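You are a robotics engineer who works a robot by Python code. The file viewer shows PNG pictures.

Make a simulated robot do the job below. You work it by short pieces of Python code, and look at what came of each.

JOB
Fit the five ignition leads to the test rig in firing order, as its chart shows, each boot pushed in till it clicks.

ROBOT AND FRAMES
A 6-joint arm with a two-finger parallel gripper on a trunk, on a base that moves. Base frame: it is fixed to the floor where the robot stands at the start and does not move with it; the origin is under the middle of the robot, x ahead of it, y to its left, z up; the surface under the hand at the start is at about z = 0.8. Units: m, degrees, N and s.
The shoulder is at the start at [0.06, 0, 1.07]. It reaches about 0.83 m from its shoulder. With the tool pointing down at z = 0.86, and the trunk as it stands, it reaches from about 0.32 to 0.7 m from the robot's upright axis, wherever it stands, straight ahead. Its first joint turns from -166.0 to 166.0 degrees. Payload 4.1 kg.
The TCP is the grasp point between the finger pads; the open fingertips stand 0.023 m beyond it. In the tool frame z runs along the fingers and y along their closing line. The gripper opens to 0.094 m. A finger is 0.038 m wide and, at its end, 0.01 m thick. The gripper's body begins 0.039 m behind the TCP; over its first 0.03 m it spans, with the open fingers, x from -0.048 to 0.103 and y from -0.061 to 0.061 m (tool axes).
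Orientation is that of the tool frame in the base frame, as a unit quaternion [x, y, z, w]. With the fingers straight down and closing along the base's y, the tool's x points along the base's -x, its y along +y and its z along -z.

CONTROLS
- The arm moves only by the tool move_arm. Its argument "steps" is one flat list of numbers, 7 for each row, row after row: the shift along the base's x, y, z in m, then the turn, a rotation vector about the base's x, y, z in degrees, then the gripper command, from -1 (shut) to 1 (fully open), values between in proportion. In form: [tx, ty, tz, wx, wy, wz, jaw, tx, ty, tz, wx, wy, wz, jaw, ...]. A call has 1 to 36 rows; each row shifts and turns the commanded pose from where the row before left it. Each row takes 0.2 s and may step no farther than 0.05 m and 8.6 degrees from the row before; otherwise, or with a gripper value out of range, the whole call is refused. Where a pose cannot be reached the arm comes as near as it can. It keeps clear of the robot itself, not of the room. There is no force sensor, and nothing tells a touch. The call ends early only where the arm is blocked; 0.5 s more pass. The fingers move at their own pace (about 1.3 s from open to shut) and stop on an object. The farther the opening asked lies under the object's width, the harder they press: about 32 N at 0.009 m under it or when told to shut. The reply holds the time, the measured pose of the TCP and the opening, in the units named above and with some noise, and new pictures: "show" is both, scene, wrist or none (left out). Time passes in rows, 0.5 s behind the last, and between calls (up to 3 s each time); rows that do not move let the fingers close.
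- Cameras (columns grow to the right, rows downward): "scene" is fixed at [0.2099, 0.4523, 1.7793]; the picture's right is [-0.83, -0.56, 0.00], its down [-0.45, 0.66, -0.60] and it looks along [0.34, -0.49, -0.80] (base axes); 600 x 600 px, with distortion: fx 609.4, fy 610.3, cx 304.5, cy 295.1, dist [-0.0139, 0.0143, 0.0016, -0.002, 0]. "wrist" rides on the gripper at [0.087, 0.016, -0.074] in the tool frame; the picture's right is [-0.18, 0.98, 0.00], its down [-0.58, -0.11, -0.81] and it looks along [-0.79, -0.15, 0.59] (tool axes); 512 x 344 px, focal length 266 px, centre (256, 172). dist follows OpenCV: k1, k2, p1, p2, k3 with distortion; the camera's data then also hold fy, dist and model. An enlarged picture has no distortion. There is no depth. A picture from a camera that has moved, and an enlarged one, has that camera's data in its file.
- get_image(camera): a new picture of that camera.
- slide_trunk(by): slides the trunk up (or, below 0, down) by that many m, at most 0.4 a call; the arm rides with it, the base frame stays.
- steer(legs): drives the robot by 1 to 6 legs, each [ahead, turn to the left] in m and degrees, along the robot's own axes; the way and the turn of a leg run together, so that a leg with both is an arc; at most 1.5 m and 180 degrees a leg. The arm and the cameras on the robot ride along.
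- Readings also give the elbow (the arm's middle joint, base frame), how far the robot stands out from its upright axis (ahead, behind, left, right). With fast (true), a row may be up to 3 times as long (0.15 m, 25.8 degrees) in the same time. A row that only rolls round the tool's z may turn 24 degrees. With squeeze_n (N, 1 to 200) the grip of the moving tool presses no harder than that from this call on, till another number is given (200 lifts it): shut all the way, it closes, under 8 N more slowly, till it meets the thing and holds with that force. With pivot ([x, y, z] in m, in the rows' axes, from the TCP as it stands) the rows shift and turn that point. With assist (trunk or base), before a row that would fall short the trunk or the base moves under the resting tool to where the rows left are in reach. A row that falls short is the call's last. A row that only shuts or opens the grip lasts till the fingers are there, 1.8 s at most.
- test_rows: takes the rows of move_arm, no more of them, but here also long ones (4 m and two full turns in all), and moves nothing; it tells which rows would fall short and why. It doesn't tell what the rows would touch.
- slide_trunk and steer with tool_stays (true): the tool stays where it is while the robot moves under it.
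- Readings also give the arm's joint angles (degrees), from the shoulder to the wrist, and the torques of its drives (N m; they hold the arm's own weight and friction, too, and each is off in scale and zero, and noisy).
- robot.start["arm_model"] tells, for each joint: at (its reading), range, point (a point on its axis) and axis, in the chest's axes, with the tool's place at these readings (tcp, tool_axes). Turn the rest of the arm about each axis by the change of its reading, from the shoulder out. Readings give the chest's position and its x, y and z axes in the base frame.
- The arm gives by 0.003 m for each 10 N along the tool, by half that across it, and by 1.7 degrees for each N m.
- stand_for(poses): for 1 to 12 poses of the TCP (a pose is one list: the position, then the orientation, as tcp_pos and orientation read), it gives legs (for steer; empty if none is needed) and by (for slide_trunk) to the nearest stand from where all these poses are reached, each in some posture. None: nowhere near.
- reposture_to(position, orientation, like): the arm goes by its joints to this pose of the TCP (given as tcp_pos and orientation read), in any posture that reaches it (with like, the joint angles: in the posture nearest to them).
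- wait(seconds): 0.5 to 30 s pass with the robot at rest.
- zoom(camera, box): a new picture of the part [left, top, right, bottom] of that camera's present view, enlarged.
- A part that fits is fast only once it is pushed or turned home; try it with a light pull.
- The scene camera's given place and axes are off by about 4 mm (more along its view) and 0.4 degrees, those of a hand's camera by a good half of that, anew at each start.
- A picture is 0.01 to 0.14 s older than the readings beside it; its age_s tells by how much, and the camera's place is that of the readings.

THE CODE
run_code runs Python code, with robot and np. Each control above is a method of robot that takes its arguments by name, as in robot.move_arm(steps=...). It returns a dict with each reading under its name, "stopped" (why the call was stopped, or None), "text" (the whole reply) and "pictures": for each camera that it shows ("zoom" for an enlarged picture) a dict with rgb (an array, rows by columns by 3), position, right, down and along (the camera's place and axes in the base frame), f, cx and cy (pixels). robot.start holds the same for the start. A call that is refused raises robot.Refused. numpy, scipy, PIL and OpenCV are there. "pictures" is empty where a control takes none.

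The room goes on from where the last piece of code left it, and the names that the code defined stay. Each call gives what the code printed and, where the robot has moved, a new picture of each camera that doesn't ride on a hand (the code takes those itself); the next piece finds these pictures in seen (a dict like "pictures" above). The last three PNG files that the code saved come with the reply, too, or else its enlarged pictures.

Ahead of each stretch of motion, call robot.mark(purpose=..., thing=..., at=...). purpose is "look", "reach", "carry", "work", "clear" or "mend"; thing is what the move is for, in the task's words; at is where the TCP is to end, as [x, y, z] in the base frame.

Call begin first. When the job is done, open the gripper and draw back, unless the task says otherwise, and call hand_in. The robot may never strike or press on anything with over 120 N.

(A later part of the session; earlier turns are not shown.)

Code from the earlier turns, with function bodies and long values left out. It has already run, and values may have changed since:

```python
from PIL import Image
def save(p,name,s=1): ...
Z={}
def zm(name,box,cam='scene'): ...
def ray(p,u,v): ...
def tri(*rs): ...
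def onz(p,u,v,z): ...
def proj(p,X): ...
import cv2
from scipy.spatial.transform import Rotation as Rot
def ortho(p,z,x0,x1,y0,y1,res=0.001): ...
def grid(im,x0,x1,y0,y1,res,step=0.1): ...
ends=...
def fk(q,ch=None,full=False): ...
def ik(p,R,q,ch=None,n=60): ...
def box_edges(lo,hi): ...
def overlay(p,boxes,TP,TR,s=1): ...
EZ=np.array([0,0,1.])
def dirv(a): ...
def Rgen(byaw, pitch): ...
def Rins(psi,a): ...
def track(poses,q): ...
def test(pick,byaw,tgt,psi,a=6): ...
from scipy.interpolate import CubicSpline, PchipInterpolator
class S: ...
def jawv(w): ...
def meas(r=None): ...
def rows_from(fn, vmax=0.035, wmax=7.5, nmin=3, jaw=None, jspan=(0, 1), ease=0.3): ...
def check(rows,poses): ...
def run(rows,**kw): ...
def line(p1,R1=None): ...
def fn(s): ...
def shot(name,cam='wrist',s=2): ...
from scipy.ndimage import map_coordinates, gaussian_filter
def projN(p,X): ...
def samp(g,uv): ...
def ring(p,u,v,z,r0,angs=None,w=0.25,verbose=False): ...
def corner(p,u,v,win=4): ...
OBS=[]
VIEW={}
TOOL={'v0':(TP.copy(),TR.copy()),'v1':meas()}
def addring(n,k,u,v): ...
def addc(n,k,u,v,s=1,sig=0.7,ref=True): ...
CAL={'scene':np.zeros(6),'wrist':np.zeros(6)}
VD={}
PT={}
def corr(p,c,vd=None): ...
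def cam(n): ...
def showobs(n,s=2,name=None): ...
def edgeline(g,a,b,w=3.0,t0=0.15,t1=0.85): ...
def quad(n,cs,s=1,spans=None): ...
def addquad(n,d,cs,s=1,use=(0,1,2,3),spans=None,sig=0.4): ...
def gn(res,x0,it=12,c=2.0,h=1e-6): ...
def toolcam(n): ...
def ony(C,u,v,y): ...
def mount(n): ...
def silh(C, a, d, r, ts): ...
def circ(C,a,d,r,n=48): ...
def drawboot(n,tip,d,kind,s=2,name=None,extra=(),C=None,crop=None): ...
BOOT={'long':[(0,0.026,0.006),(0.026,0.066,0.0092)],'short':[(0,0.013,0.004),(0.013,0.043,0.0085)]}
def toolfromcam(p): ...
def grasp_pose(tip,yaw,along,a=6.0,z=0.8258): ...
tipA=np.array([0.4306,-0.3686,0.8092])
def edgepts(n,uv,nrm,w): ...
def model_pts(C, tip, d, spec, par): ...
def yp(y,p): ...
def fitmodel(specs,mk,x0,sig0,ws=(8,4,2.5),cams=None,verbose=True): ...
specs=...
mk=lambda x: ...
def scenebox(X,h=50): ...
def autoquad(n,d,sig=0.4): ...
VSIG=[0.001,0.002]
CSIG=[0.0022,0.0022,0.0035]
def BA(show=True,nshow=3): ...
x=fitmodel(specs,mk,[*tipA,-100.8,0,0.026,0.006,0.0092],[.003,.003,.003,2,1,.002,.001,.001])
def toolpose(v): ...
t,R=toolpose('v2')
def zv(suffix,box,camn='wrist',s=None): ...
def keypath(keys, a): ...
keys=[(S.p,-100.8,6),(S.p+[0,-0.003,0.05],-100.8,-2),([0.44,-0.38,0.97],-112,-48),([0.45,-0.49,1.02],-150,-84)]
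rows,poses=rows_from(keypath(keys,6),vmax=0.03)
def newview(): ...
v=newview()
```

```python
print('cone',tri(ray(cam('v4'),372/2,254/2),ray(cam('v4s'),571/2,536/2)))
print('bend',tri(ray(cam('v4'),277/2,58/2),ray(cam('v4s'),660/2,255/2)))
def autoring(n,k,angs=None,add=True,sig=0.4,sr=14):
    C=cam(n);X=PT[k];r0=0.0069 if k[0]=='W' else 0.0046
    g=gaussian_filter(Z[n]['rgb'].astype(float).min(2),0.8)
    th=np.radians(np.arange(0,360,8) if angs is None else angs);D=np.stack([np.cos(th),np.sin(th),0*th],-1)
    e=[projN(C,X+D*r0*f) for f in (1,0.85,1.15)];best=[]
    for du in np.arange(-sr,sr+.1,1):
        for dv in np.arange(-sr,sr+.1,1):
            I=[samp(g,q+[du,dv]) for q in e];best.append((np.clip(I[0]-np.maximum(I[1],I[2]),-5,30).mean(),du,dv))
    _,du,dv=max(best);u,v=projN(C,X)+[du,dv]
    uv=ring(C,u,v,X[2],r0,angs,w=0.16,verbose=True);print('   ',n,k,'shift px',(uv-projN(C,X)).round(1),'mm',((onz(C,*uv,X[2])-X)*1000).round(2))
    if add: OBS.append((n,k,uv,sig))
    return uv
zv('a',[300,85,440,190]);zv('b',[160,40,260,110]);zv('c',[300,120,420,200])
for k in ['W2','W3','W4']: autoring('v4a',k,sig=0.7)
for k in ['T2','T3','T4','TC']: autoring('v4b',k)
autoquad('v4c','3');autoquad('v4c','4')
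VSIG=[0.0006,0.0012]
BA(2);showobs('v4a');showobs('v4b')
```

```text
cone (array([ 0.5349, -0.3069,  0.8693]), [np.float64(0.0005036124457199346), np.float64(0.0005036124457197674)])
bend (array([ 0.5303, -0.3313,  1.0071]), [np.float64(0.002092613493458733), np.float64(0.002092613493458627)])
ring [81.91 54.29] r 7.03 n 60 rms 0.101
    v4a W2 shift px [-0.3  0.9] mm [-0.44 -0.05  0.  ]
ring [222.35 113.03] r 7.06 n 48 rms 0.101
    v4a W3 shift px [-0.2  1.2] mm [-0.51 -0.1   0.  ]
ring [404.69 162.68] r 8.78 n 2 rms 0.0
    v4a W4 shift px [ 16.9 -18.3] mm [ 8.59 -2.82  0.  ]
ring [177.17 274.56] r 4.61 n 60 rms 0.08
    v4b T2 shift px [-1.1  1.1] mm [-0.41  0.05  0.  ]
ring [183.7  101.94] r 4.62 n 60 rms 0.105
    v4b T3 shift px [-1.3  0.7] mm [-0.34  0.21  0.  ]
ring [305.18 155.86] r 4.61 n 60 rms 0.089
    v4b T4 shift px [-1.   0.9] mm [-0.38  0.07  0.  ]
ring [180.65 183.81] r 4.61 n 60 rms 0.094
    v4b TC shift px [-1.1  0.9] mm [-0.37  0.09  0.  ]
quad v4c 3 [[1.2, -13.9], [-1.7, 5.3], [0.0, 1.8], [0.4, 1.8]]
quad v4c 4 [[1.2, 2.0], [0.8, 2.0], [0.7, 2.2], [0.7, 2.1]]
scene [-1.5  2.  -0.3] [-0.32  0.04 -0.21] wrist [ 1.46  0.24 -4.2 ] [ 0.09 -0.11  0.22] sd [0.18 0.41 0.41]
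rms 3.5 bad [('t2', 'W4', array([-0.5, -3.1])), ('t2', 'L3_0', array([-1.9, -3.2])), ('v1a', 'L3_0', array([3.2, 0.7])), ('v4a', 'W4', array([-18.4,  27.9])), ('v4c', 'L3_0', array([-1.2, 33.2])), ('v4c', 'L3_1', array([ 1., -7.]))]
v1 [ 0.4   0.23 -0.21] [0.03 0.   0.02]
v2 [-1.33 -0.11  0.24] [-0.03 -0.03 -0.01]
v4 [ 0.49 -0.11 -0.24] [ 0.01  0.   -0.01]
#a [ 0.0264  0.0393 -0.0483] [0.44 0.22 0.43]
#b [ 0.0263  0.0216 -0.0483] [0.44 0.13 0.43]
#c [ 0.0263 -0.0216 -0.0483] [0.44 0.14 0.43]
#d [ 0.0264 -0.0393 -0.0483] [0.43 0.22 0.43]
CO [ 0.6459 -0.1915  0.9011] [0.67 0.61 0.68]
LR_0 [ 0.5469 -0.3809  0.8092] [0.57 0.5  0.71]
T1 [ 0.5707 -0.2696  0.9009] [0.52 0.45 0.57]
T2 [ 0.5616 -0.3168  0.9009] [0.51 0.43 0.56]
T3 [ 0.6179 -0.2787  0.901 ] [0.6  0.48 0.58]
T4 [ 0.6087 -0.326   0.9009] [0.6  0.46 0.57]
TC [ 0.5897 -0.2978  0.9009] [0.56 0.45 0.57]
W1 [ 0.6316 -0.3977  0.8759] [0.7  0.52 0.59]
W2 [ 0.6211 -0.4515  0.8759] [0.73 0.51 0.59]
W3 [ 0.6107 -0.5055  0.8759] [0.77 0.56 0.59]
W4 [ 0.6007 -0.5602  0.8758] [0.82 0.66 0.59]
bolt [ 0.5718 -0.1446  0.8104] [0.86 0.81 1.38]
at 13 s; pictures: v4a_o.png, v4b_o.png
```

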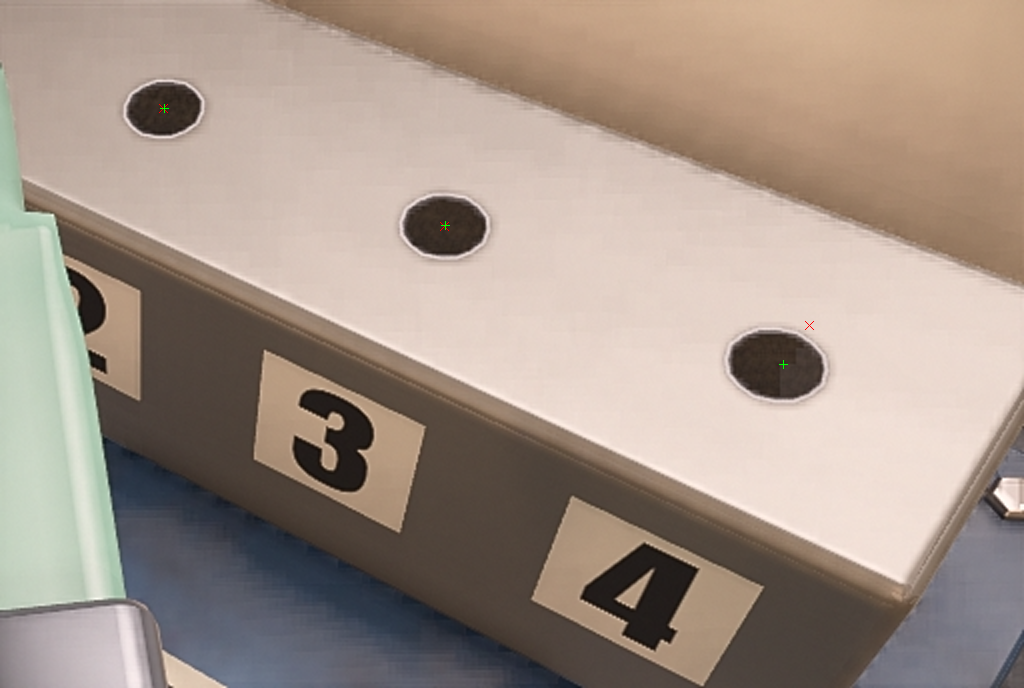

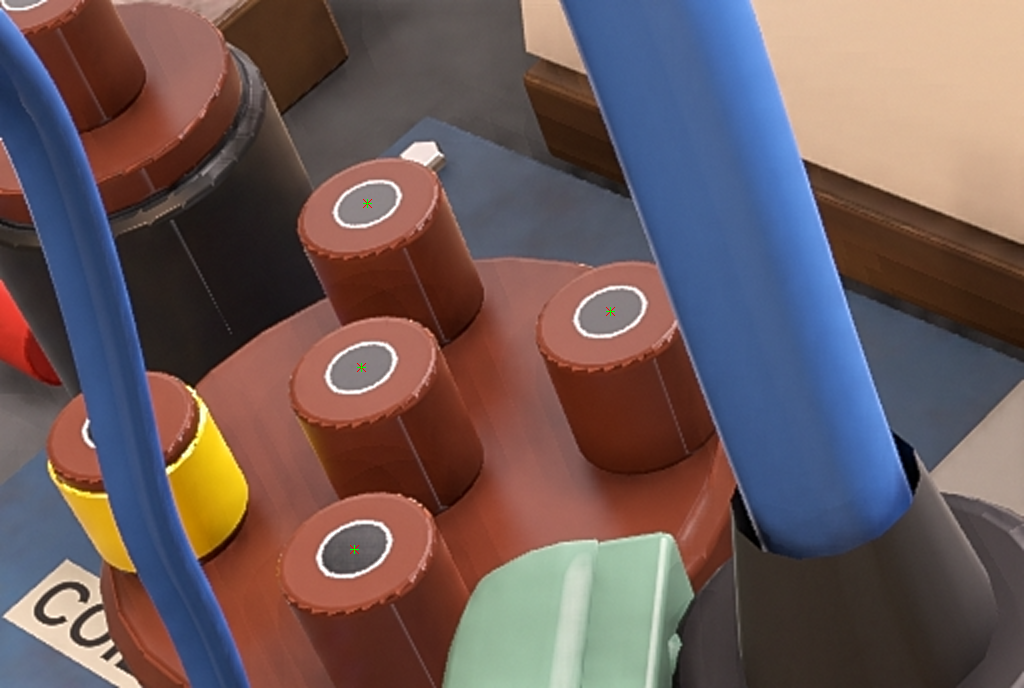

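```python
OBS[:]=[o for o in OBS if not((o[0]=='v4a' and o[1]=='W4') or (o[0]=='v4c' and o[1] in('L3_0','L3_1')))]
OBS.append(('v4a','W4',np.array([776.5,364])/2,0.7))
BA(2)
zv('h',[195,85,335,195]);zv('t',scenebox(TOOL['v4'][0]+[0,0,0]),'scene')
tipT=np.array([-0.0495,0,0.0214]);dT=np.array([-np.cos(np.radians(6)),0,np.sin(np.radians(6))])
t,R=toolpose('v4')
drawboot('v4h',t+R@tipT,R@dT,'long',2);drawboot('v4t',t+R@tipT,R@dT,'long',2)
```

```text
scene [-0.5  2.  -0.9] [-0.34 -0.01 -0.26] wrist [ 1.34  0.25 -4.26] [ 0.12 -0.04  0.18] sd [0.18 0.41 0.41]
rms 0.19 bad []
v1 [ 0.48  0.16 -0.32] [0.03 0.   0.02]
v2 [-1.28 -0.09  0.09] [-0.01 -0.03 -0.  ]
v4 [ 0.28  0.02 -0.09] [-0.01 -0.   -0.  ]
#a [ 0.0264  0.0393 -0.0483] [0.44 0.22 0.43]
#b [ 0.0264  0.0216 -0.0483] [0.44 0.13 0.43]
#c [ 0.0264 -0.0216 -0.0483] [0.44 0.14 0.43]
#d [ 0.0264 -0.0393 -0.0483] [0.43 0.22 0.43]
CO [ 0.6459 -0.1912  0.9009] [0.67 0.6  0.68]
LR_0 [ 0.5471 -0.3808  0.8089] [0.56 0.5  0.71]
T1 [ 0.5708 -0.2693  0.9008] [0.52 0.45 0.57]
T2 [ 0.5617 -0.3166  0.9008] [0.51 0.43 0.56]
T3 [ 0.618  -0.2784  0.9009] [0.6  0.47 0.58]
T4 [ 0.6089 -0.3257  0.9009] [0.6  0.45 0.56]
TC [ 0.5899 -0.2975  0.9009] [0.56 0.45 0.57]
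W1 [ 0.6319 -0.3974  0.8758] [0.7  0.51 0.59]
W2 [ 0.6215 -0.4513  0.8758] [0.73 0.51 0.58]
W3 [ 0.6111 -0.5054  0.8758] [0.77 0.55 0.58]
W4 [ 0.6007 -0.5593  0.8758] [0.82 0.62 0.59]
bolt [ 0.5717 -0.1443  0.8103] [0.86 0.81 1.39]
at 13 s; pictures: v4h_b.png, v4t_b.png
```

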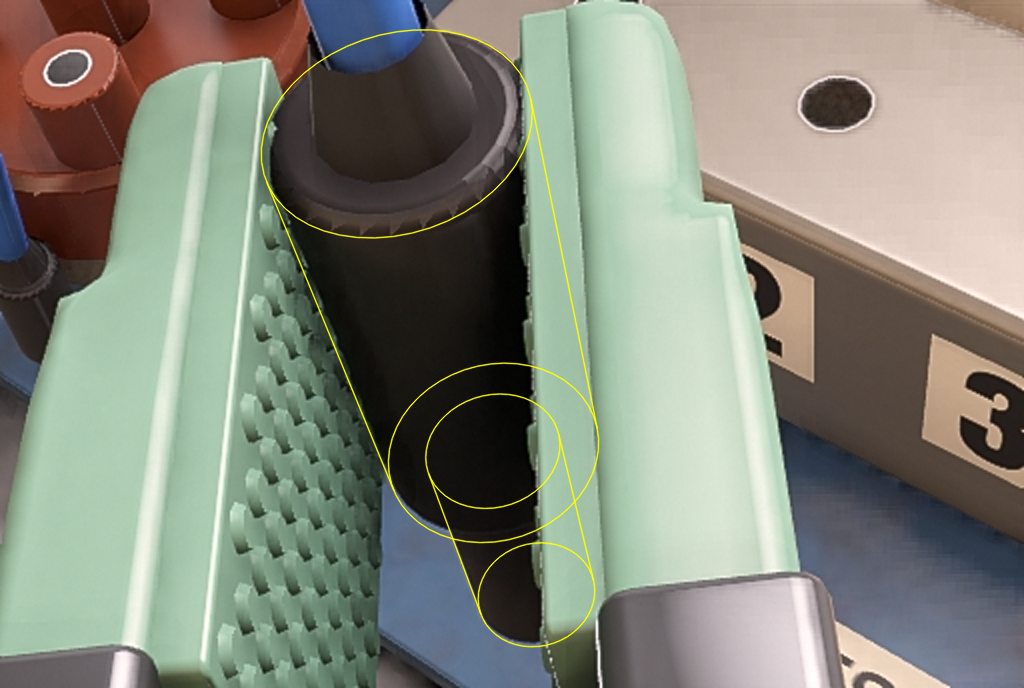

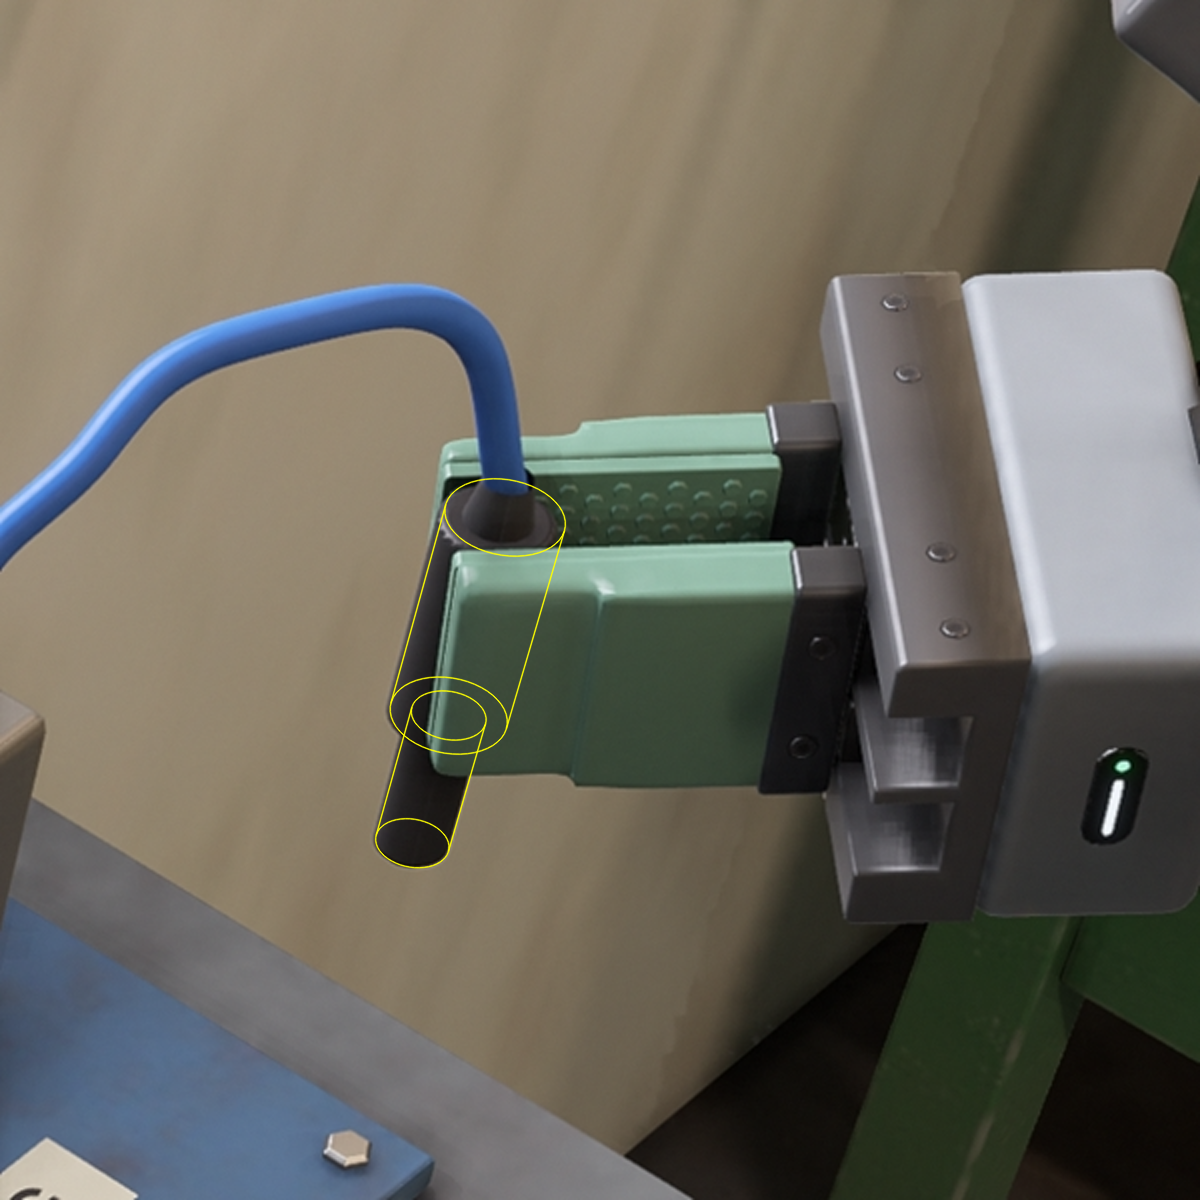

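```python
for k,(u,v) in {'#a':(894,301),'#b':(907,373),'#c':(941,552),'#d':(955,629)}.items(): addc('v4t',k,u,v,2,0.7,False)
BA(1)
keys=[(S.p,-150,-84),([0.405,-0.515,1.0],-158,-84),([0.40,-0.545,0.945],-172,-84)]
rows,poses=rows_from(keypath(keys,6),vmax=0.02);Q=check(rows,poses)
r=run(rows);v=newview();save(Z[v],'a.png',2);zv('s',[300,110,540,350],'scene',2)
```

```text
scene [ 0.2  1.6 -2.3] [-0.36 -0.05 -0.28] wrist [ 1.41  0.23 -4.29] [ 0.12 -0.04  0.17] sd [0.16 0.4  0.4 ]
rms 0.21 bad []
v1 [ 0.51  0.15 -0.27] [0.03 0.01 0.02]
v2 [-1.26 -0.05  0.04] [-0.02 -0.02 -0.01]
v4 [ 0.26  0.07 -0.11] [-0.02 -0.02  0.  ]
rows 9 end q [74. 70.  0. 58. 90. 80. 52.] margins [ 90.  48.  45.  74.  21. 108.] maxstep 3.0 ikerr 0.0
t 15.1 tcp [ 0.4023 -0.5445  0.947 ] err mm [2.3 0.5 2. ] rot [-0.23 -0.08 -0.19] w 0.0162 q [73.7, 69.7, 0.0, 58.5, 90.6, 79.7, 52.0] chest [0.0014, 0.0001, 1.0698]
v5 tool [ 0.4008 -0.5451  0.9466] cam-cmd [-1.4 -0.7  2.1] [-0.11 -0.1  -0.11]
at 15 s; pictures: scene, a.png, v5s.png
```

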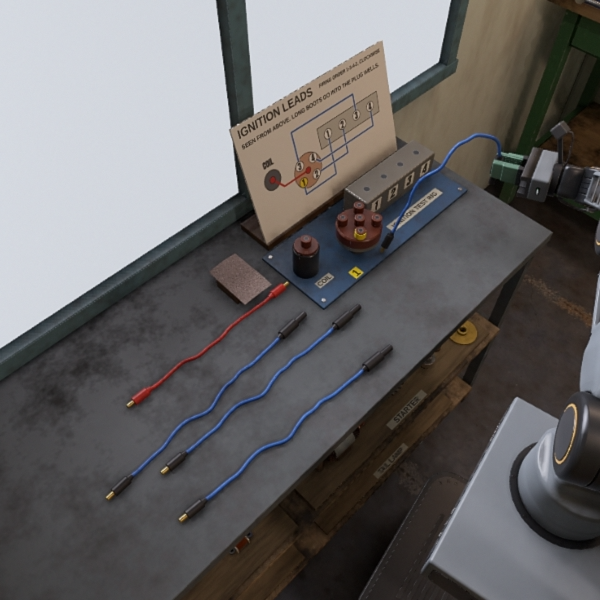

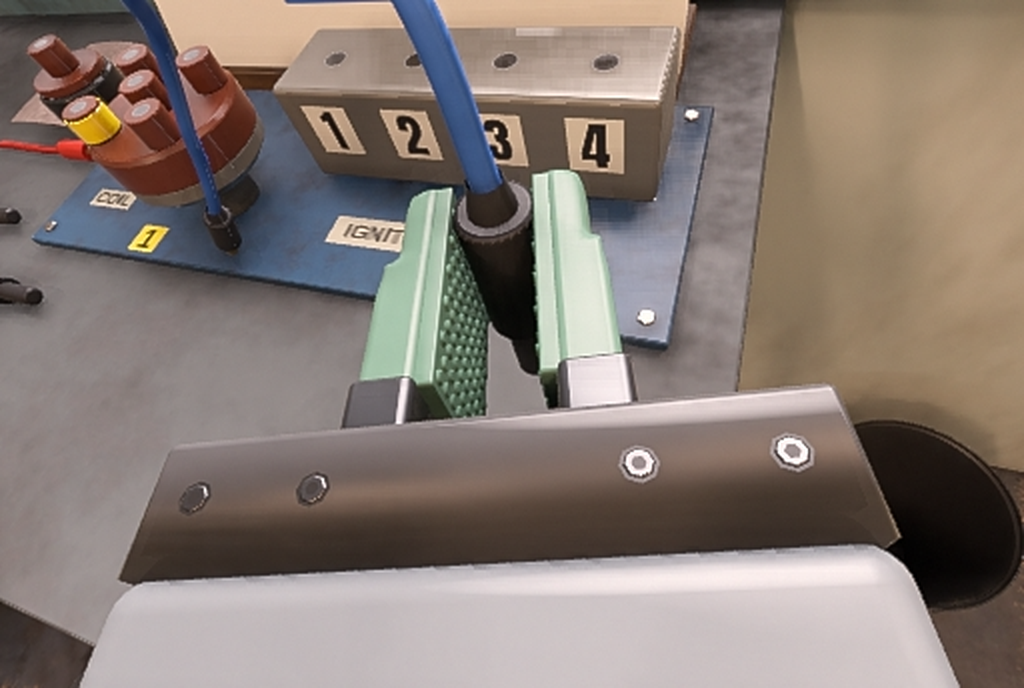

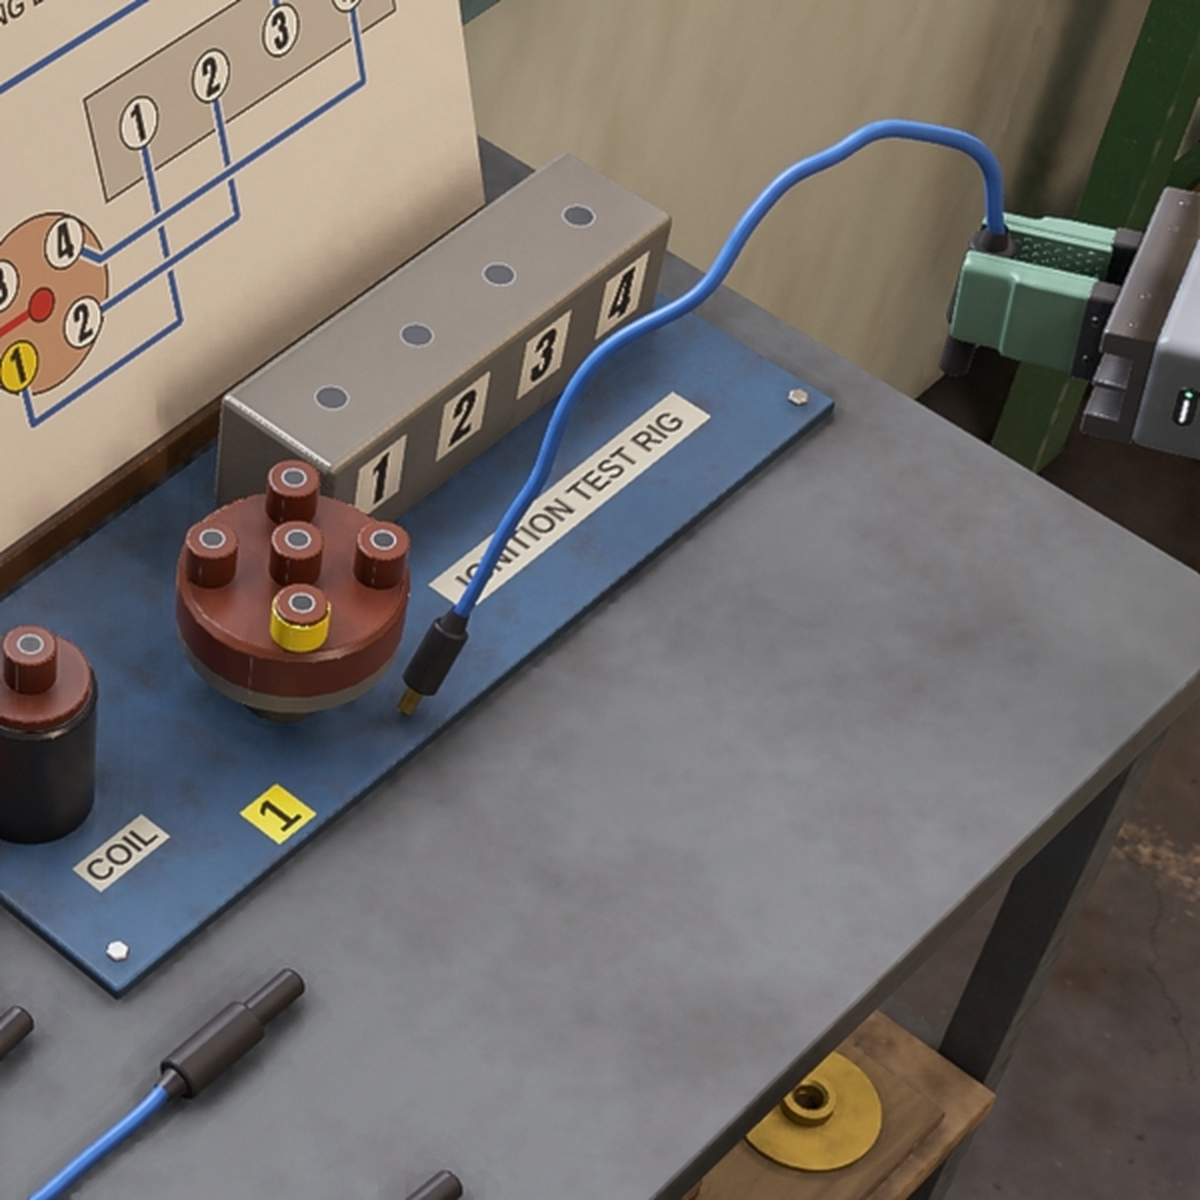

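```python
import time
print('cone',tri(ray(cam('v5'),215/2,212/2),ray(cam('v5s'),461/2,615/2)))
print('tip',tri(ray(cam('v5'),234/2,253/2),ray(cam('v5s'),404/2,712/2)))
print('v4 tip on plate',onz(cam('v4s'),539/2,628/2,0.811))
def bluemask(rgb):
    r,g,b=[rgb[...,i].astype(float) for i in range(3)]
    return (b>130)&(b-r>55)
zv('l',[85,280,385,580],'scene')
def rest_shape(n,a,b):
    C=cam(n);a=np.array(a);b=np.array(b);d=(b-a)/np.linalg.norm(b-a);nn=np.cross(EZ,d)
    im=Z[n]['rgb'].astype(float);w=np.clip(im[...,2]-im[...,0]-25,0,40)
    ts=np.arange(0.002,np.linalg.norm(b-a)-0.001,0.004);off=np.arange(-0.02,0.0201,0.0005);out=[]
    for t in ts:
        X=a+d*t+off[:,None]*nn;X[:,2]=0.804+0.005*(np.exp(-t/0.04)+np.exp(-(ts[-1]-t)/0.04));I=samp(w,projN(C,X));out.append((t,(I*off).sum()/max(I.sum(),1e-6)))
    return np.array(out)
RS={}
for k in 'BCD':
    a=onz(cam(ends[k+'_long'][1][0]),*ends[k+'_long'][1][1:],0.809);b=onz(cam(ends[k+'_short'][1][0]),*ends[k+'_short'][1][1:],0.809)
    RS[k]=rest_shape('v5l',a,b);print(k,a,b,np.linalg.norm(b-a),np.linalg.norm(np.diff(RS[k],axis=0),axis=1).sum()+0.005)
im=np.full((300,1200,3),255,np.uint8)
for k,c in zip('BCD',[(255,0,0),(0,160,0),(0,0,255)]): cv2.polylines(im,[np.c_[20+RS[k][:,0]*3200,150-RS[k][:,1]*3200].astype(np.int32)],False,c,1,cv2.LINE_AA)
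Image.fromarray(im).save('a.png')
```

```text
cone (array([ 0.5327, -0.3392,  0.8534]), [np.float64(0.00048757053979916885), np.float64(0.0004875705397991057)])
tip (array([ 0.5406, -0.3162,  0.8086]), [np.float64(0.0008154916246846845), np.float64(0.0008154916246847209)])
v4 tip on plate [ 0.5414 -0.3039  0.811 ]
B [ 0.5217 -0.0989  0.809 ] [0.5885 0.2436 0.809 ] 0.34887356799074654 0.3546209661147448
C [ 0.5939 -0.0232  0.809 ] [0.6341 0.3229 0.809 ] 0.3484307732416378 0.3547984519157104
D [ 0.4278 -0.0541  0.809 ] [0.5111 0.2846 0.809 ] 0.34878448372373794 0.3547125391718253
at 15 s; pictures: a.png
```

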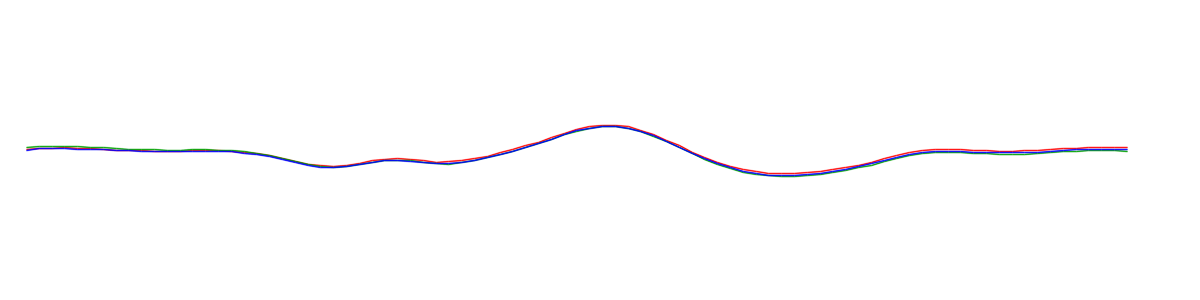

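```python
from scipy.optimize import minimize
NS=16
def restpts(L=0.355,wig=1.0):
    r=np.mean([RS[k][:86] for k in 'BCD'],0);s=np.linspace(0,0.349,NS+1);y=np.interp(s,r[:,0],r[:,1])*wig;y[0]=y[-1]=0
    Pn=np.c_[s,y,0*s];return Pn*L/np.linalg.norm(np.diff(Pn,axis=0),axis=1).sum()
def skew(v): 
    o=np.zeros(v.shape[:-1]+(3,3));o[...,0,1]=-v[...,2];o[...,0,2]=v[...,1];o[...,1,0]=v[...,2];o[...,1,2]=-v[...,0];o[...,2,0]=-v[...,1];o[...,2,1]=v[...,0];return o
EX,EY=dirv(-10.9),dirv(79.1)
def sdf(X):
    # distance and normal to bench, plate, block, cap, coil, chart (nearest)
    u=(X-PT['TC'])@EX;v=(X-PT['TC'])@EY;z=X[:,2]
    def box(c,h):
        q=np.abs(np.c_[u,v,z]-c)-h;return np.linalg.norm(np.maximum(q,0),axis=1)+np.minimum(q.max(1),0)
    def cyl(cu,cv,r,z0,z1):
        q=np.c_[np.hypot(u-cu,v-cv)-r,np.abs(z-(z0+z1)/2)-(z1-z0)/2];return np.linalg.norm(np.maximum(q,0),axis=1)+np.minimum(q.max(1),0)
    D=[z-0.8,box([0.02,-0.08,0.79],[0.085,0.235,0.019]),box([0.06,-0.1725,0.83],[0.03,0.1125,0.046]),cyl(0,0,0.047,0.845,0.884),cyl(0.035,0.115,0.026,0.8,0.886),(0.125+(z-0.82)*0.25)-u]
    D+=[cyl(a,b,0.01,0.88,0.901) for a,b in [(0,0),(.024,.024),(.024,-.024),(-.024,.024),(-.024,-.024),(.035,.115)]]
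    return np.array(D)
class Rod:
    def __init__(s,Lg=0.17,mb=0.4,L=0.355,wig=1.0,tw=0.8,mu=0.6,endlen=0.051,rev=False):
        Pn=restpts(L,wig)
        if rev: Pn=(Pn[-1]-Pn[::-1])*[1,1,1]
        s.seg=np.vstack([np.diff(Pn,axis=0),[[endlen-0.013,0,0]]]);s.el=endlen;l=L/NS;s.l=l
        s.k=np.tile(Lg**3/l*np.array([tw,1,1]),(NS+1,1));s.k[0]*=2;s.k[-1]*=2
        s.w=np.r_[np.full(NS,l),mb*L];s.th=np.zeros((NS+1,3));s.mu=mu;s.anch=None;s.fix=None
    def geom(s,th,p,R):
        Q=Rot.from_rotvec(th).as_matrix();Rs=[];X=[p];Rp=[]
        for i in range(NS+1):
            Rp.append(R);R=R@Q[i];Rs.append(R);X.append(X[-1]+R@s.seg[i])
        X.append(X[-1]+R[:,0]*0.010)
        return np.array(X),np.array(Rs),np.array(Rp)
    def step(s,p,R,iters=40,damp=0.0,contacts=True):
        rad=np.r_[np.full(NS,0.004),0.007,0.0085,0.004];kc=400.
        own=np.minimum(np.arange(NS+3),NS+1) # number of joints that move node j
        M=(np.arange(NS+1)[None,:]<own[:,None])
        wn=np.zeros(NS+3);wn[:NS+1]+=s.w/2;wn[1:NS+2]+=s.w/2
        Xp=s.X if hasattr(s,'X') else s.geom(s.th,p,R)[0];th0=s.th.copy();Fn=getattr(s,'Fn',np.zeros(NS+3));Nn=getattr(s,'Nn',np.tile(EZ,(NS+3,1)))
        lam=0.02*s.k.mean()
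        def energy(th,full=False):
            X,Rs,Rp=s.geom(th,p,R);E=0.5*(s.k*th**2).sum()+wn@X[:,2]+0.5*damp*(s.k*(th-th0)**2).sum()
            pen=np.maximum(rad-sdf(X),0) if contacts else np.zeros((1,NS+3));E+=0.5*kc*(pen**2).sum()
            dx=X-Xp;dx=dx-Nn*(dx*Nn).sum(1)[:,None];m=np.sqrt((dx**2).sum(1)+1e-8);E+=(s.mu*Fn*m).sum()
            if s.fix is not None: E+=0.5*kc*((X[s.fix[0]]-s.fix[1])**2).sum()
            return (E,X,Rs,Rp,pen,dx,m) if full else E
        for outer in range(2):
          for it in range(iters):
            E,X,Rs,Rp,pen,dx,m=energy(s.th,True)
            a=np.linalg.norm(s.th,axis=1)[:,None,None]+1e-9;K=skew(s.th);Jl=np.eye(3)+(1-np.cos(a))/a**2*K+(a-np.sin(a))/a**3*K@K
            J=-(skew(X[:,None,:]-X[None,:NS+1,:])@(Rp@Jl)[None])*M[:,:,None,None];J=J.transpose(0,2,1,3).reshape(NS+3,3,-1)
            G=wn[:,None]*EZ+(s.mu*Fn/m)[:,None]*dx;Hn=(s.mu*Fn/m)[:,None,None]*(np.eye(3)-Nn[:,:,None]*Nn[:,None,:]);F=np.zeros((NS+3,3))
            if contacts and pen.max()>0:
                D0=sdf(X);Nr=np.stack([(sdf(X+1e-5*e)-D0)/1e-5 for e in np.eye(3)],-1)
                F=(kc*pen[...,None]*Nr).sum(0);G=G-F;Hn=Hn+kc*np.einsum('ij,ijk,ijl->jkl',(pen>0)*1.,Nr,Nr)
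            if s.fix is not None:
                for j,t in zip(np.atleast_1d(s.fix[0]),np.atleast_2d(s.fix[1])): G[j]+=kc*(X[j]-t);Hn[j]+=kc*np.eye(3)
            g=(s.k*(s.th+damp*(s.th-th0))).ravel()+np.einsum('nk,nkj->j',G,J)
            H=np.diag(s.k.ravel()*(1+damp))+J.reshape(-1,J.shape[2]).T@(Hn@J).reshape(-1,J.shape[2])
            d=-np.linalg.solve(H,g).reshape(-1,3);al=min(1,0.15/np.abs(d).max())
            for _ in range(8):
                if energy(s.th+al*d)<E:break
                al*=0.4
            s.th=s.th+al*d
            if np.abs(al*d).max()<2e-5:break
          Fn=np.linalg.norm(F,axis=1);Nn=np.where(Fn[:,None]>0,F/np.maximum(Fn,1e-9)[:,None],EZ)
        s.X,s.Rs,_=s.geom(s.th,p,R);s.Fn,s.Nn=Fn,Nn;return s.X
def base_of(t,R,back=0.0255,a=6):
    # cable root and frame (x along cable) from tool pose; frame y = rest-shape lateral
    dT=np.array([-np.cos(np.radians(a)),0,np.sin(np.radians(a))]);c=np.array([0,0,0.0162])-dT*back
    x=-R@dT;y=-R[:,1];return t+R@c,np.array([x,y,np.cross(x,y)]).T
def drawrod(n,Xs,name,s=2):
    im=cv2.resize(Z[n]['rgb'],None,fx=s,fy=s,interpolation=cv2.INTER_CUBIC)
    for X,c in zip(Xs,[(255,255,0),(255,0,0),(0,255,0),(255,0,255),(0,255,255)]): cv2.polylines(im,[(projN(cam(n),X)*s).astype(np.int32)],False,c,1,cv2.LINE_AA)
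    Image.fromarray(im).save(name)
t0=time.time();out4=[];out5=[]
for Lg,mb in [(0.15,0.3),(0.18,0.3),(0.18,0.7),(0.21,0.7)]:
    rd=Rod(Lg,mb,mu=0);p,R=base_of(*toolpose('v4'));ax=R.T@np.cross(EZ,dirv(69));rd.th[:]=ax*2.9/17
    X=rd.step(p,R,60,contacts=False);d=X[NS]-p;print(Lg,mb,'free: reach',np.hypot(*d[:2]).round(3),'dz',d[2].round(3),'az',np.degrees(np.arctan2(d[1],d[0])).round(),'boot dir',rd.Rs[-1][:,0],'top',X[:,2].max().round(3))
    rd=Rod(Lg,mb,mu=0);p,R=base_of(*toolpose('v5'));ax=R.T@np.cross(EZ,dirv(62));rd.th[:]=ax*2.7/17;rd.fix=(NS+2,np.array([0.5401,-0.3175,0.812]))
    X=rd.step(p,R,60,contacts=False);out5.append(X);print('    pinned cone',X[NS],'top',X[:,2].max().round(3))
print(time.time()-t0);drawrod('v5s',out5,'a.png')
```

```text
0.15 0.3 free: reach 0.223 dz -0.133 az 56.0 boot dir [ 0.223   0.3303 -0.9172] top 1.1
    pinned cone [ 0.5292 -0.3374  0.8542] top 1.03
0.18 0.3 free: reach 0.282 dz -0.004 az 61.0 boot dir [ 0.393   0.7067 -0.5884] top 1.129
    pinned cone [ 0.5294 -0.3369  0.8552] top 1.03
0.18 0.7 free: reach 0.232 dz -0.109 az 61.0 boot dir [ 0.2085  0.3781 -0.902 ] top 1.106
    pinned cone [ 0.5292 -0.3372  0.8546] top 1.03
0.21 0.7 free: reach 0.277 dz -0.004 az 67.0 boot dir [ 0.305   0.7112 -0.6334] top 1.132
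    pinned cone [ 0.5293 -0.3369  0.8557] top 1.03
1.235579252243042
at 15 s; pictures: a.png
```

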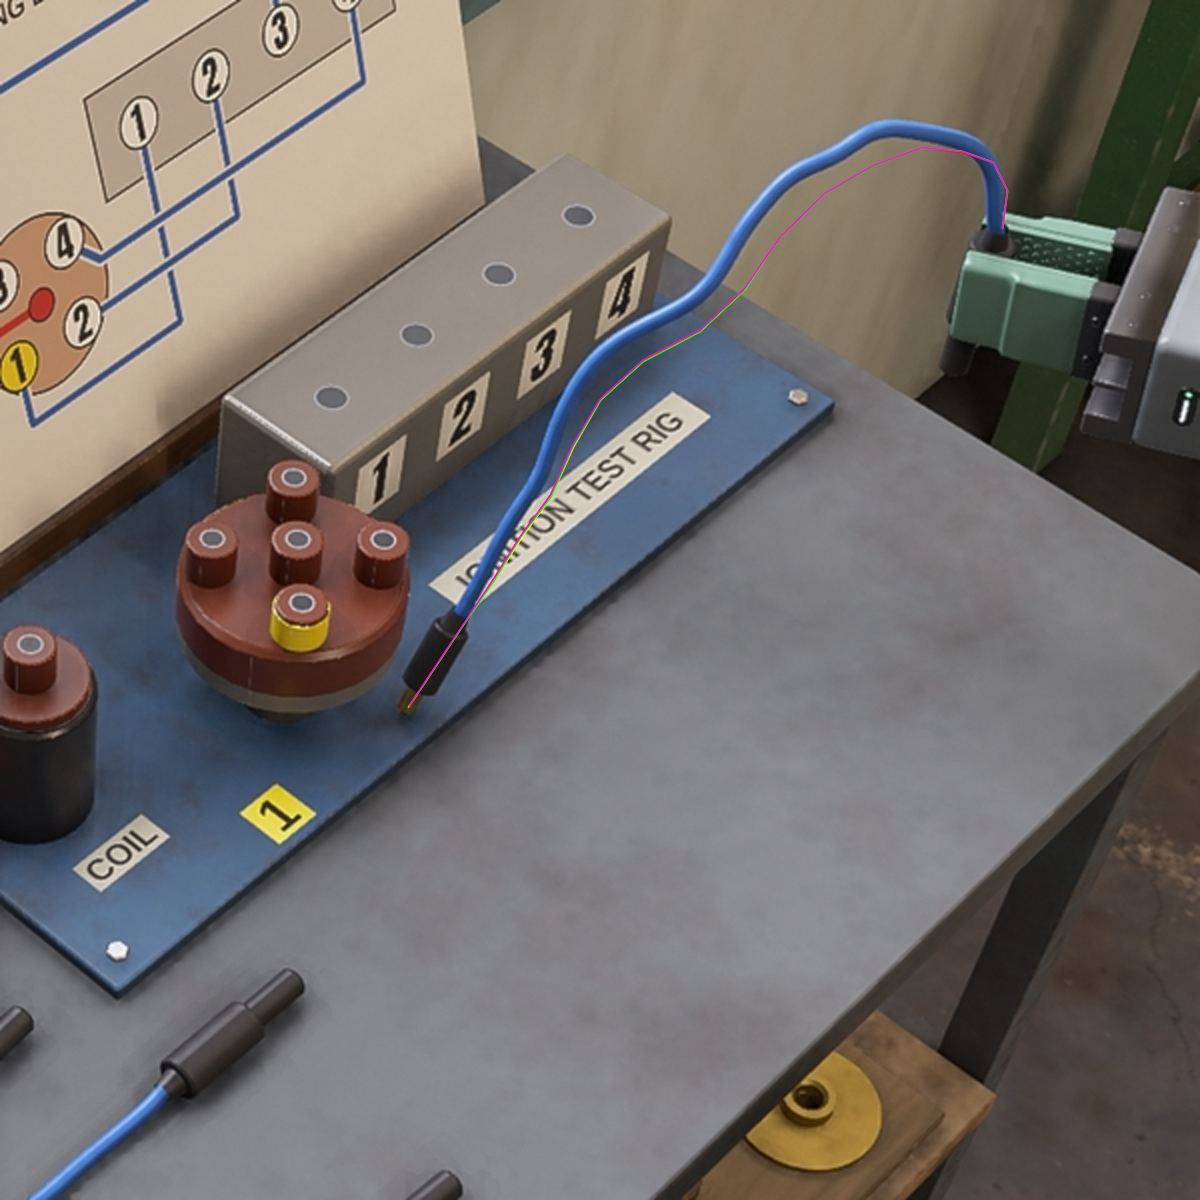

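```python
import copy
def simpath(rd,poses,back=0.0255,a=6,iters=12):
    for p,R in poses: X=rd.step(*base_of(p,R,back,a),iters)
    return X
def rep(rd,tag=''):
    X=rd.X;d=rd.Rs[-1][:,0];print(tag,'tip',X[-1],'cone',X[NS],'az',np.degrees(np.arctan2(d[1],d[0])).round(),'dip',np.degrees(np.arcsin(-d[2])).round(),'top',X[:,2].max().round(3),'r to cap',np.hypot(*(X[NS]-PT['TC'])[:2]).round(3),'contacts',np.nonzero(rd.Fn>0)[0])
def ins_pose(k,psi,h,tipT,a=6):
    R=Rins(psi,a);return PT[k]+EZ*h-R@tipT,R
for mu in (0.4,1.0):
  for psi in (-10,-25):
    rd=Rod(0.14,0.35,mu=0);p,R=base_of(*toolpose('v5'));ax=R.T@np.cross(EZ,dirv(62));rd.th[:]=ax*2.7/17;rd.fix=(NS+2,np.array([0.5401,-0.3175,0.8125]))
    rd.step(p,R,60,contacts=False);rd.fix=None;rd.mu=mu;rd.Fn[-1]=0.2
    for i in range(3): rd.step(p,R,20)
    rep(rd,'now')
    p1,R1=ins_pose('W4',psi,0.012,tipT)
    f=line(p1,R1);simpath(rd,[f(s) for s in np.linspace(0,1,12)]);rep(rd,'above')
    simpath(rd,[(p1-EZ*h,R1) for h in np.linspace(0,0.039,4)]);rep(rd,'in mu %.1f psi %d'%(mu,psi))
zv('s2',[300,110,540,350],'scene');print(np.abs(Z['v5s2']['rgb'].astype(int)-Z['v5s']['rgb']).max(2).__gt__(40).sum())
```

```text
now tip [ 0.5403 -0.3172  0.8127] cone [ 0.5293 -0.3376  0.8547] az 62.0 dip 61.0 top 1.03 r to cap 0.073 contacts [18]
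above tip [ 0.5406 -0.2987  0.8128] cone [ 0.5434 -0.3248  0.853 ] az 96.0 dip 57.0 top 1.023 r to cap 0.054 contacts [16 18]
in mu 0.4 psi -10 tip [ 0.5333 -0.2842  0.8126] cone [ 0.5384 -0.3134  0.8503] az 100.0 dip 52.0 top 0.995 r to cap 0.054 contacts [16 18]
now tip [ 0.5403 -0.3172  0.8127] cone [ 0.5293 -0.3376  0.8547] az 62.0 dip 61.0 top 1.03 r to cap 0.073 contacts [18]
above tip [ 0.5408 -0.299   0.8128] cone [ 0.5435 -0.3249  0.8531] az 96.0 dip 57.0 top 1.023 r to cap 0.054 contacts [16 18]
in mu 0.4 psi -25 tip [ 0.5331 -0.2833  0.8126] cone [ 0.5381 -0.3127  0.8502] az 100.0 dip 52.0 top 0.994 r to cap 0.054 contacts [16 18]
now tip [ 0.5402 -0.3174  0.8127] cone [ 0.5292 -0.3377  0.8548] az 62.0 dip 61.0 top 1.03 r to cap 0.073 contacts [18]
above tip [ 0.5402 -0.3168  0.8126] cone [ 0.5449 -0.3367  0.8561] az 103.0 dip 65.0 top 1.028 r to cap 0.06 contacts [18]
in mu 1.0 psi -10 tip [ 0.5402 -0.3165  0.8125] cone [ 0.5441 -0.3348  0.8567] az 102.0 dip 67.0 top 1.006 r to cap 0.059 contacts [18]
now tip [ 0.5402 -0.3174  0.8127] cone [ 0.5292 -0.3377  0.8548] az 62.0 dip 61.0 top 1.03 r to cap 0.073 contacts [18]
above tip [ 0.5402 -0.3168  0.8126] cone [ 0.5448 -0.3366  0.8561] az 103.0 dip 65.0 top 1.028 r to cap 0.06 contacts [18]
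in mu 1.0 psi -25 tip [ 0.5402 -0.3165  0.8125] cone [ 0.5438 -0.3348  0.8567] az 101.0 dip 67.0 top 1.006 r to cap 0.059 contacts [18]
0
at 15 s; pictures: 066_zoom.png
```

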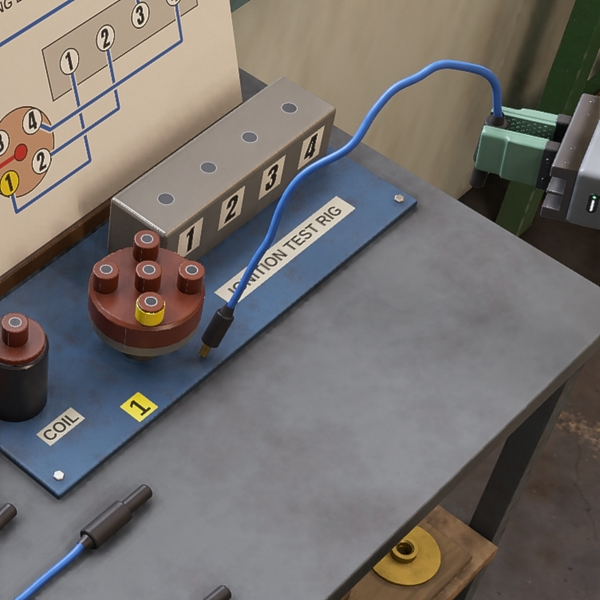

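```python
def nowrod(mu,Lg=0.14,mb=0.35):
    rd=Rod(Lg,mb,mu=0);p,R=base_of(*toolpose('v5'));ax=R.T@np.cross(EZ,dirv(62));rd.th[:]=ax*2.7/17;rd.fix=(NS+2,np.array([0.5401,-0.3175,0.8125]))
    rd.step(p,R,60,contacts=False);rd.fix=None;rd.mu=mu;rd.Fn[-1]=0.2
    for i in range(3): rd.step(p,R,20)
    return rd
p1,R1=ins_pose('W4',-15,0.012,tipT);print(p1)
for mid in ([0.30,-0.52,0.97],[0.27,-0.50,0.97],[0.28,-0.53,0.95]):
  for mu in (0.4,1.0):
    rd=nowrod(mu)
    f=keypath([(S.p,-172,-84),(mid,-172,-84)],6);simpath(rd,[f(s) for s in np.linspace(0,1,10)]);rep(rd,str(mid)+' mu %.1f'%mu)
    f=keypath([(mid,-172,-84),([0.42,-0.565,0.94],-185,-84),(p1,-195,-84)],6);simpath(rd,[f(s) for s in np.linspace(0,1,16)])
    simpath(rd,[(p1-EZ*h,R1) for h in np.linspace(0,0.039,4)]);rep(rd,'     in')
```

```text
[ 0.5853 -0.5552  0.9392]
[0.3, -0.52, 0.97] mu 0.4 tip [ 0.4973 -0.3614  0.8039] cone [ 0.4823 -0.3748  0.8475] az 42.0 dip 65.0 top 1.045 r to cap 0.132 contacts [18]
     in tip [ 0.5011 -0.2977  0.8036] cone [ 0.5109 -0.3246  0.8422] az 110.0 dip 53.0 top 0.993 r to cap 0.084 contacts [18]
[0.3, -0.52, 0.97] mu 1.0 tip [ 0.5003 -0.3606  0.8039] cone [ 0.4845 -0.3744  0.8471] az 41.0 dip 64.0 top 1.044 r to cap 0.13 contacts [18]
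     in tip [ 0.5001 -0.3598  0.8034] cone [ 0.5036 -0.3689  0.8504] az 111.0 dip 78.0 top 1.008 r to cap 0.112 contacts [18]
[0.27, -0.5, 0.97] mu 0.4 tip [ 0.4863 -0.3659  0.8039] cone [ 0.4697 -0.3773  0.8475] az 34.0 dip 65.0 top 1.044 r to cap 0.144 contacts [18]
     in tip [ 0.4998 -0.2982  0.8036] cone [ 0.5097 -0.3251  0.8422] az 110.0 dip 53.0 top 0.993 r to cap 0.085 contacts [18]
[0.27, -0.5, 0.97] mu 1.0 tip [ 0.4867 -0.3597  0.8039] cone [ 0.4693 -0.372   0.847 ] az 35.0 dip 64.0 top 1.043 r to cap 0.142 contacts [18]
     in tip [ 0.4862 -0.3591  0.8034] cone [ 0.4913 -0.3702  0.8499] az 115.0 dip 75.0 top 1.006 r to cap 0.122 contacts [18]
[0.28, -0.53, 0.95] mu 0.4 tip [ 0.4972 -0.3602  0.8039] cone [ 0.478  -0.3766  0.8446] az 41.0 dip 58.0 top 1.027 r to cap 0.137 contacts [18]
     in tip [ 0.5009 -0.2978  0.8036] cone [ 0.5107 -0.3247  0.8422] az 110.0 dip 53.0 top 0.993 r to cap 0.084 contacts [18]
[0.28, -0.53, 0.95] mu 1.0 tip [ 0.4978 -0.3545  0.8039] cone [ 0.4778 -0.372   0.8439] az 41.0 dip 56.0 top 1.026 r to cap 0.135 contacts [18]
     in tip [ 0.4974 -0.3539  0.8034] cone [ 0.5019 -0.365   0.8499] az 112.0 dip 76.0 top 1.006 r to cap 0.111 contacts [18]
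at 15 s; pictures: none, as the robot has not moved
```

```python
mid=[0.285,-0.515,0.965]
rows,poses=rows_from(keypath([(S.p,-172,-84),(mid,-174,-84)],6),vmax=0.025);Q=check(rows,poses)
robot.mark(purpose='carry',thing='first blue ignition lead: draw its free end clear of the cap',at=mid)
r=run(rows);v=newview();save(Z[v],'a.png',2);zv('s',[330,110,570,350],'scene',2)
```

```text
rows 7 end q [85. 57.  0. 80. 85. 86. 42.] margins [ 79.  49.  58.  74.  29. 120.] maxstep 5.0 ikerr 0.0
t 17.0 tcp [ 0.286  -0.5146  0.9644] err mm [ 1.   0.4 -0.6] rot [-0.07 -0.4   0.09] w 0.0162 q [84.6, 57.4, 0.0, 80.3, 85.6, 86.4, 42.3] chest [0.0013, 0.0002, 1.0698]
v6 tool [ 0.2855 -0.5154  0.9653] cam-cmd [-0.7 -1.5  0.4] [ 0.07 -0.33  0.32]
at 17 s; pictures: scene, a.png, v6s.png
```

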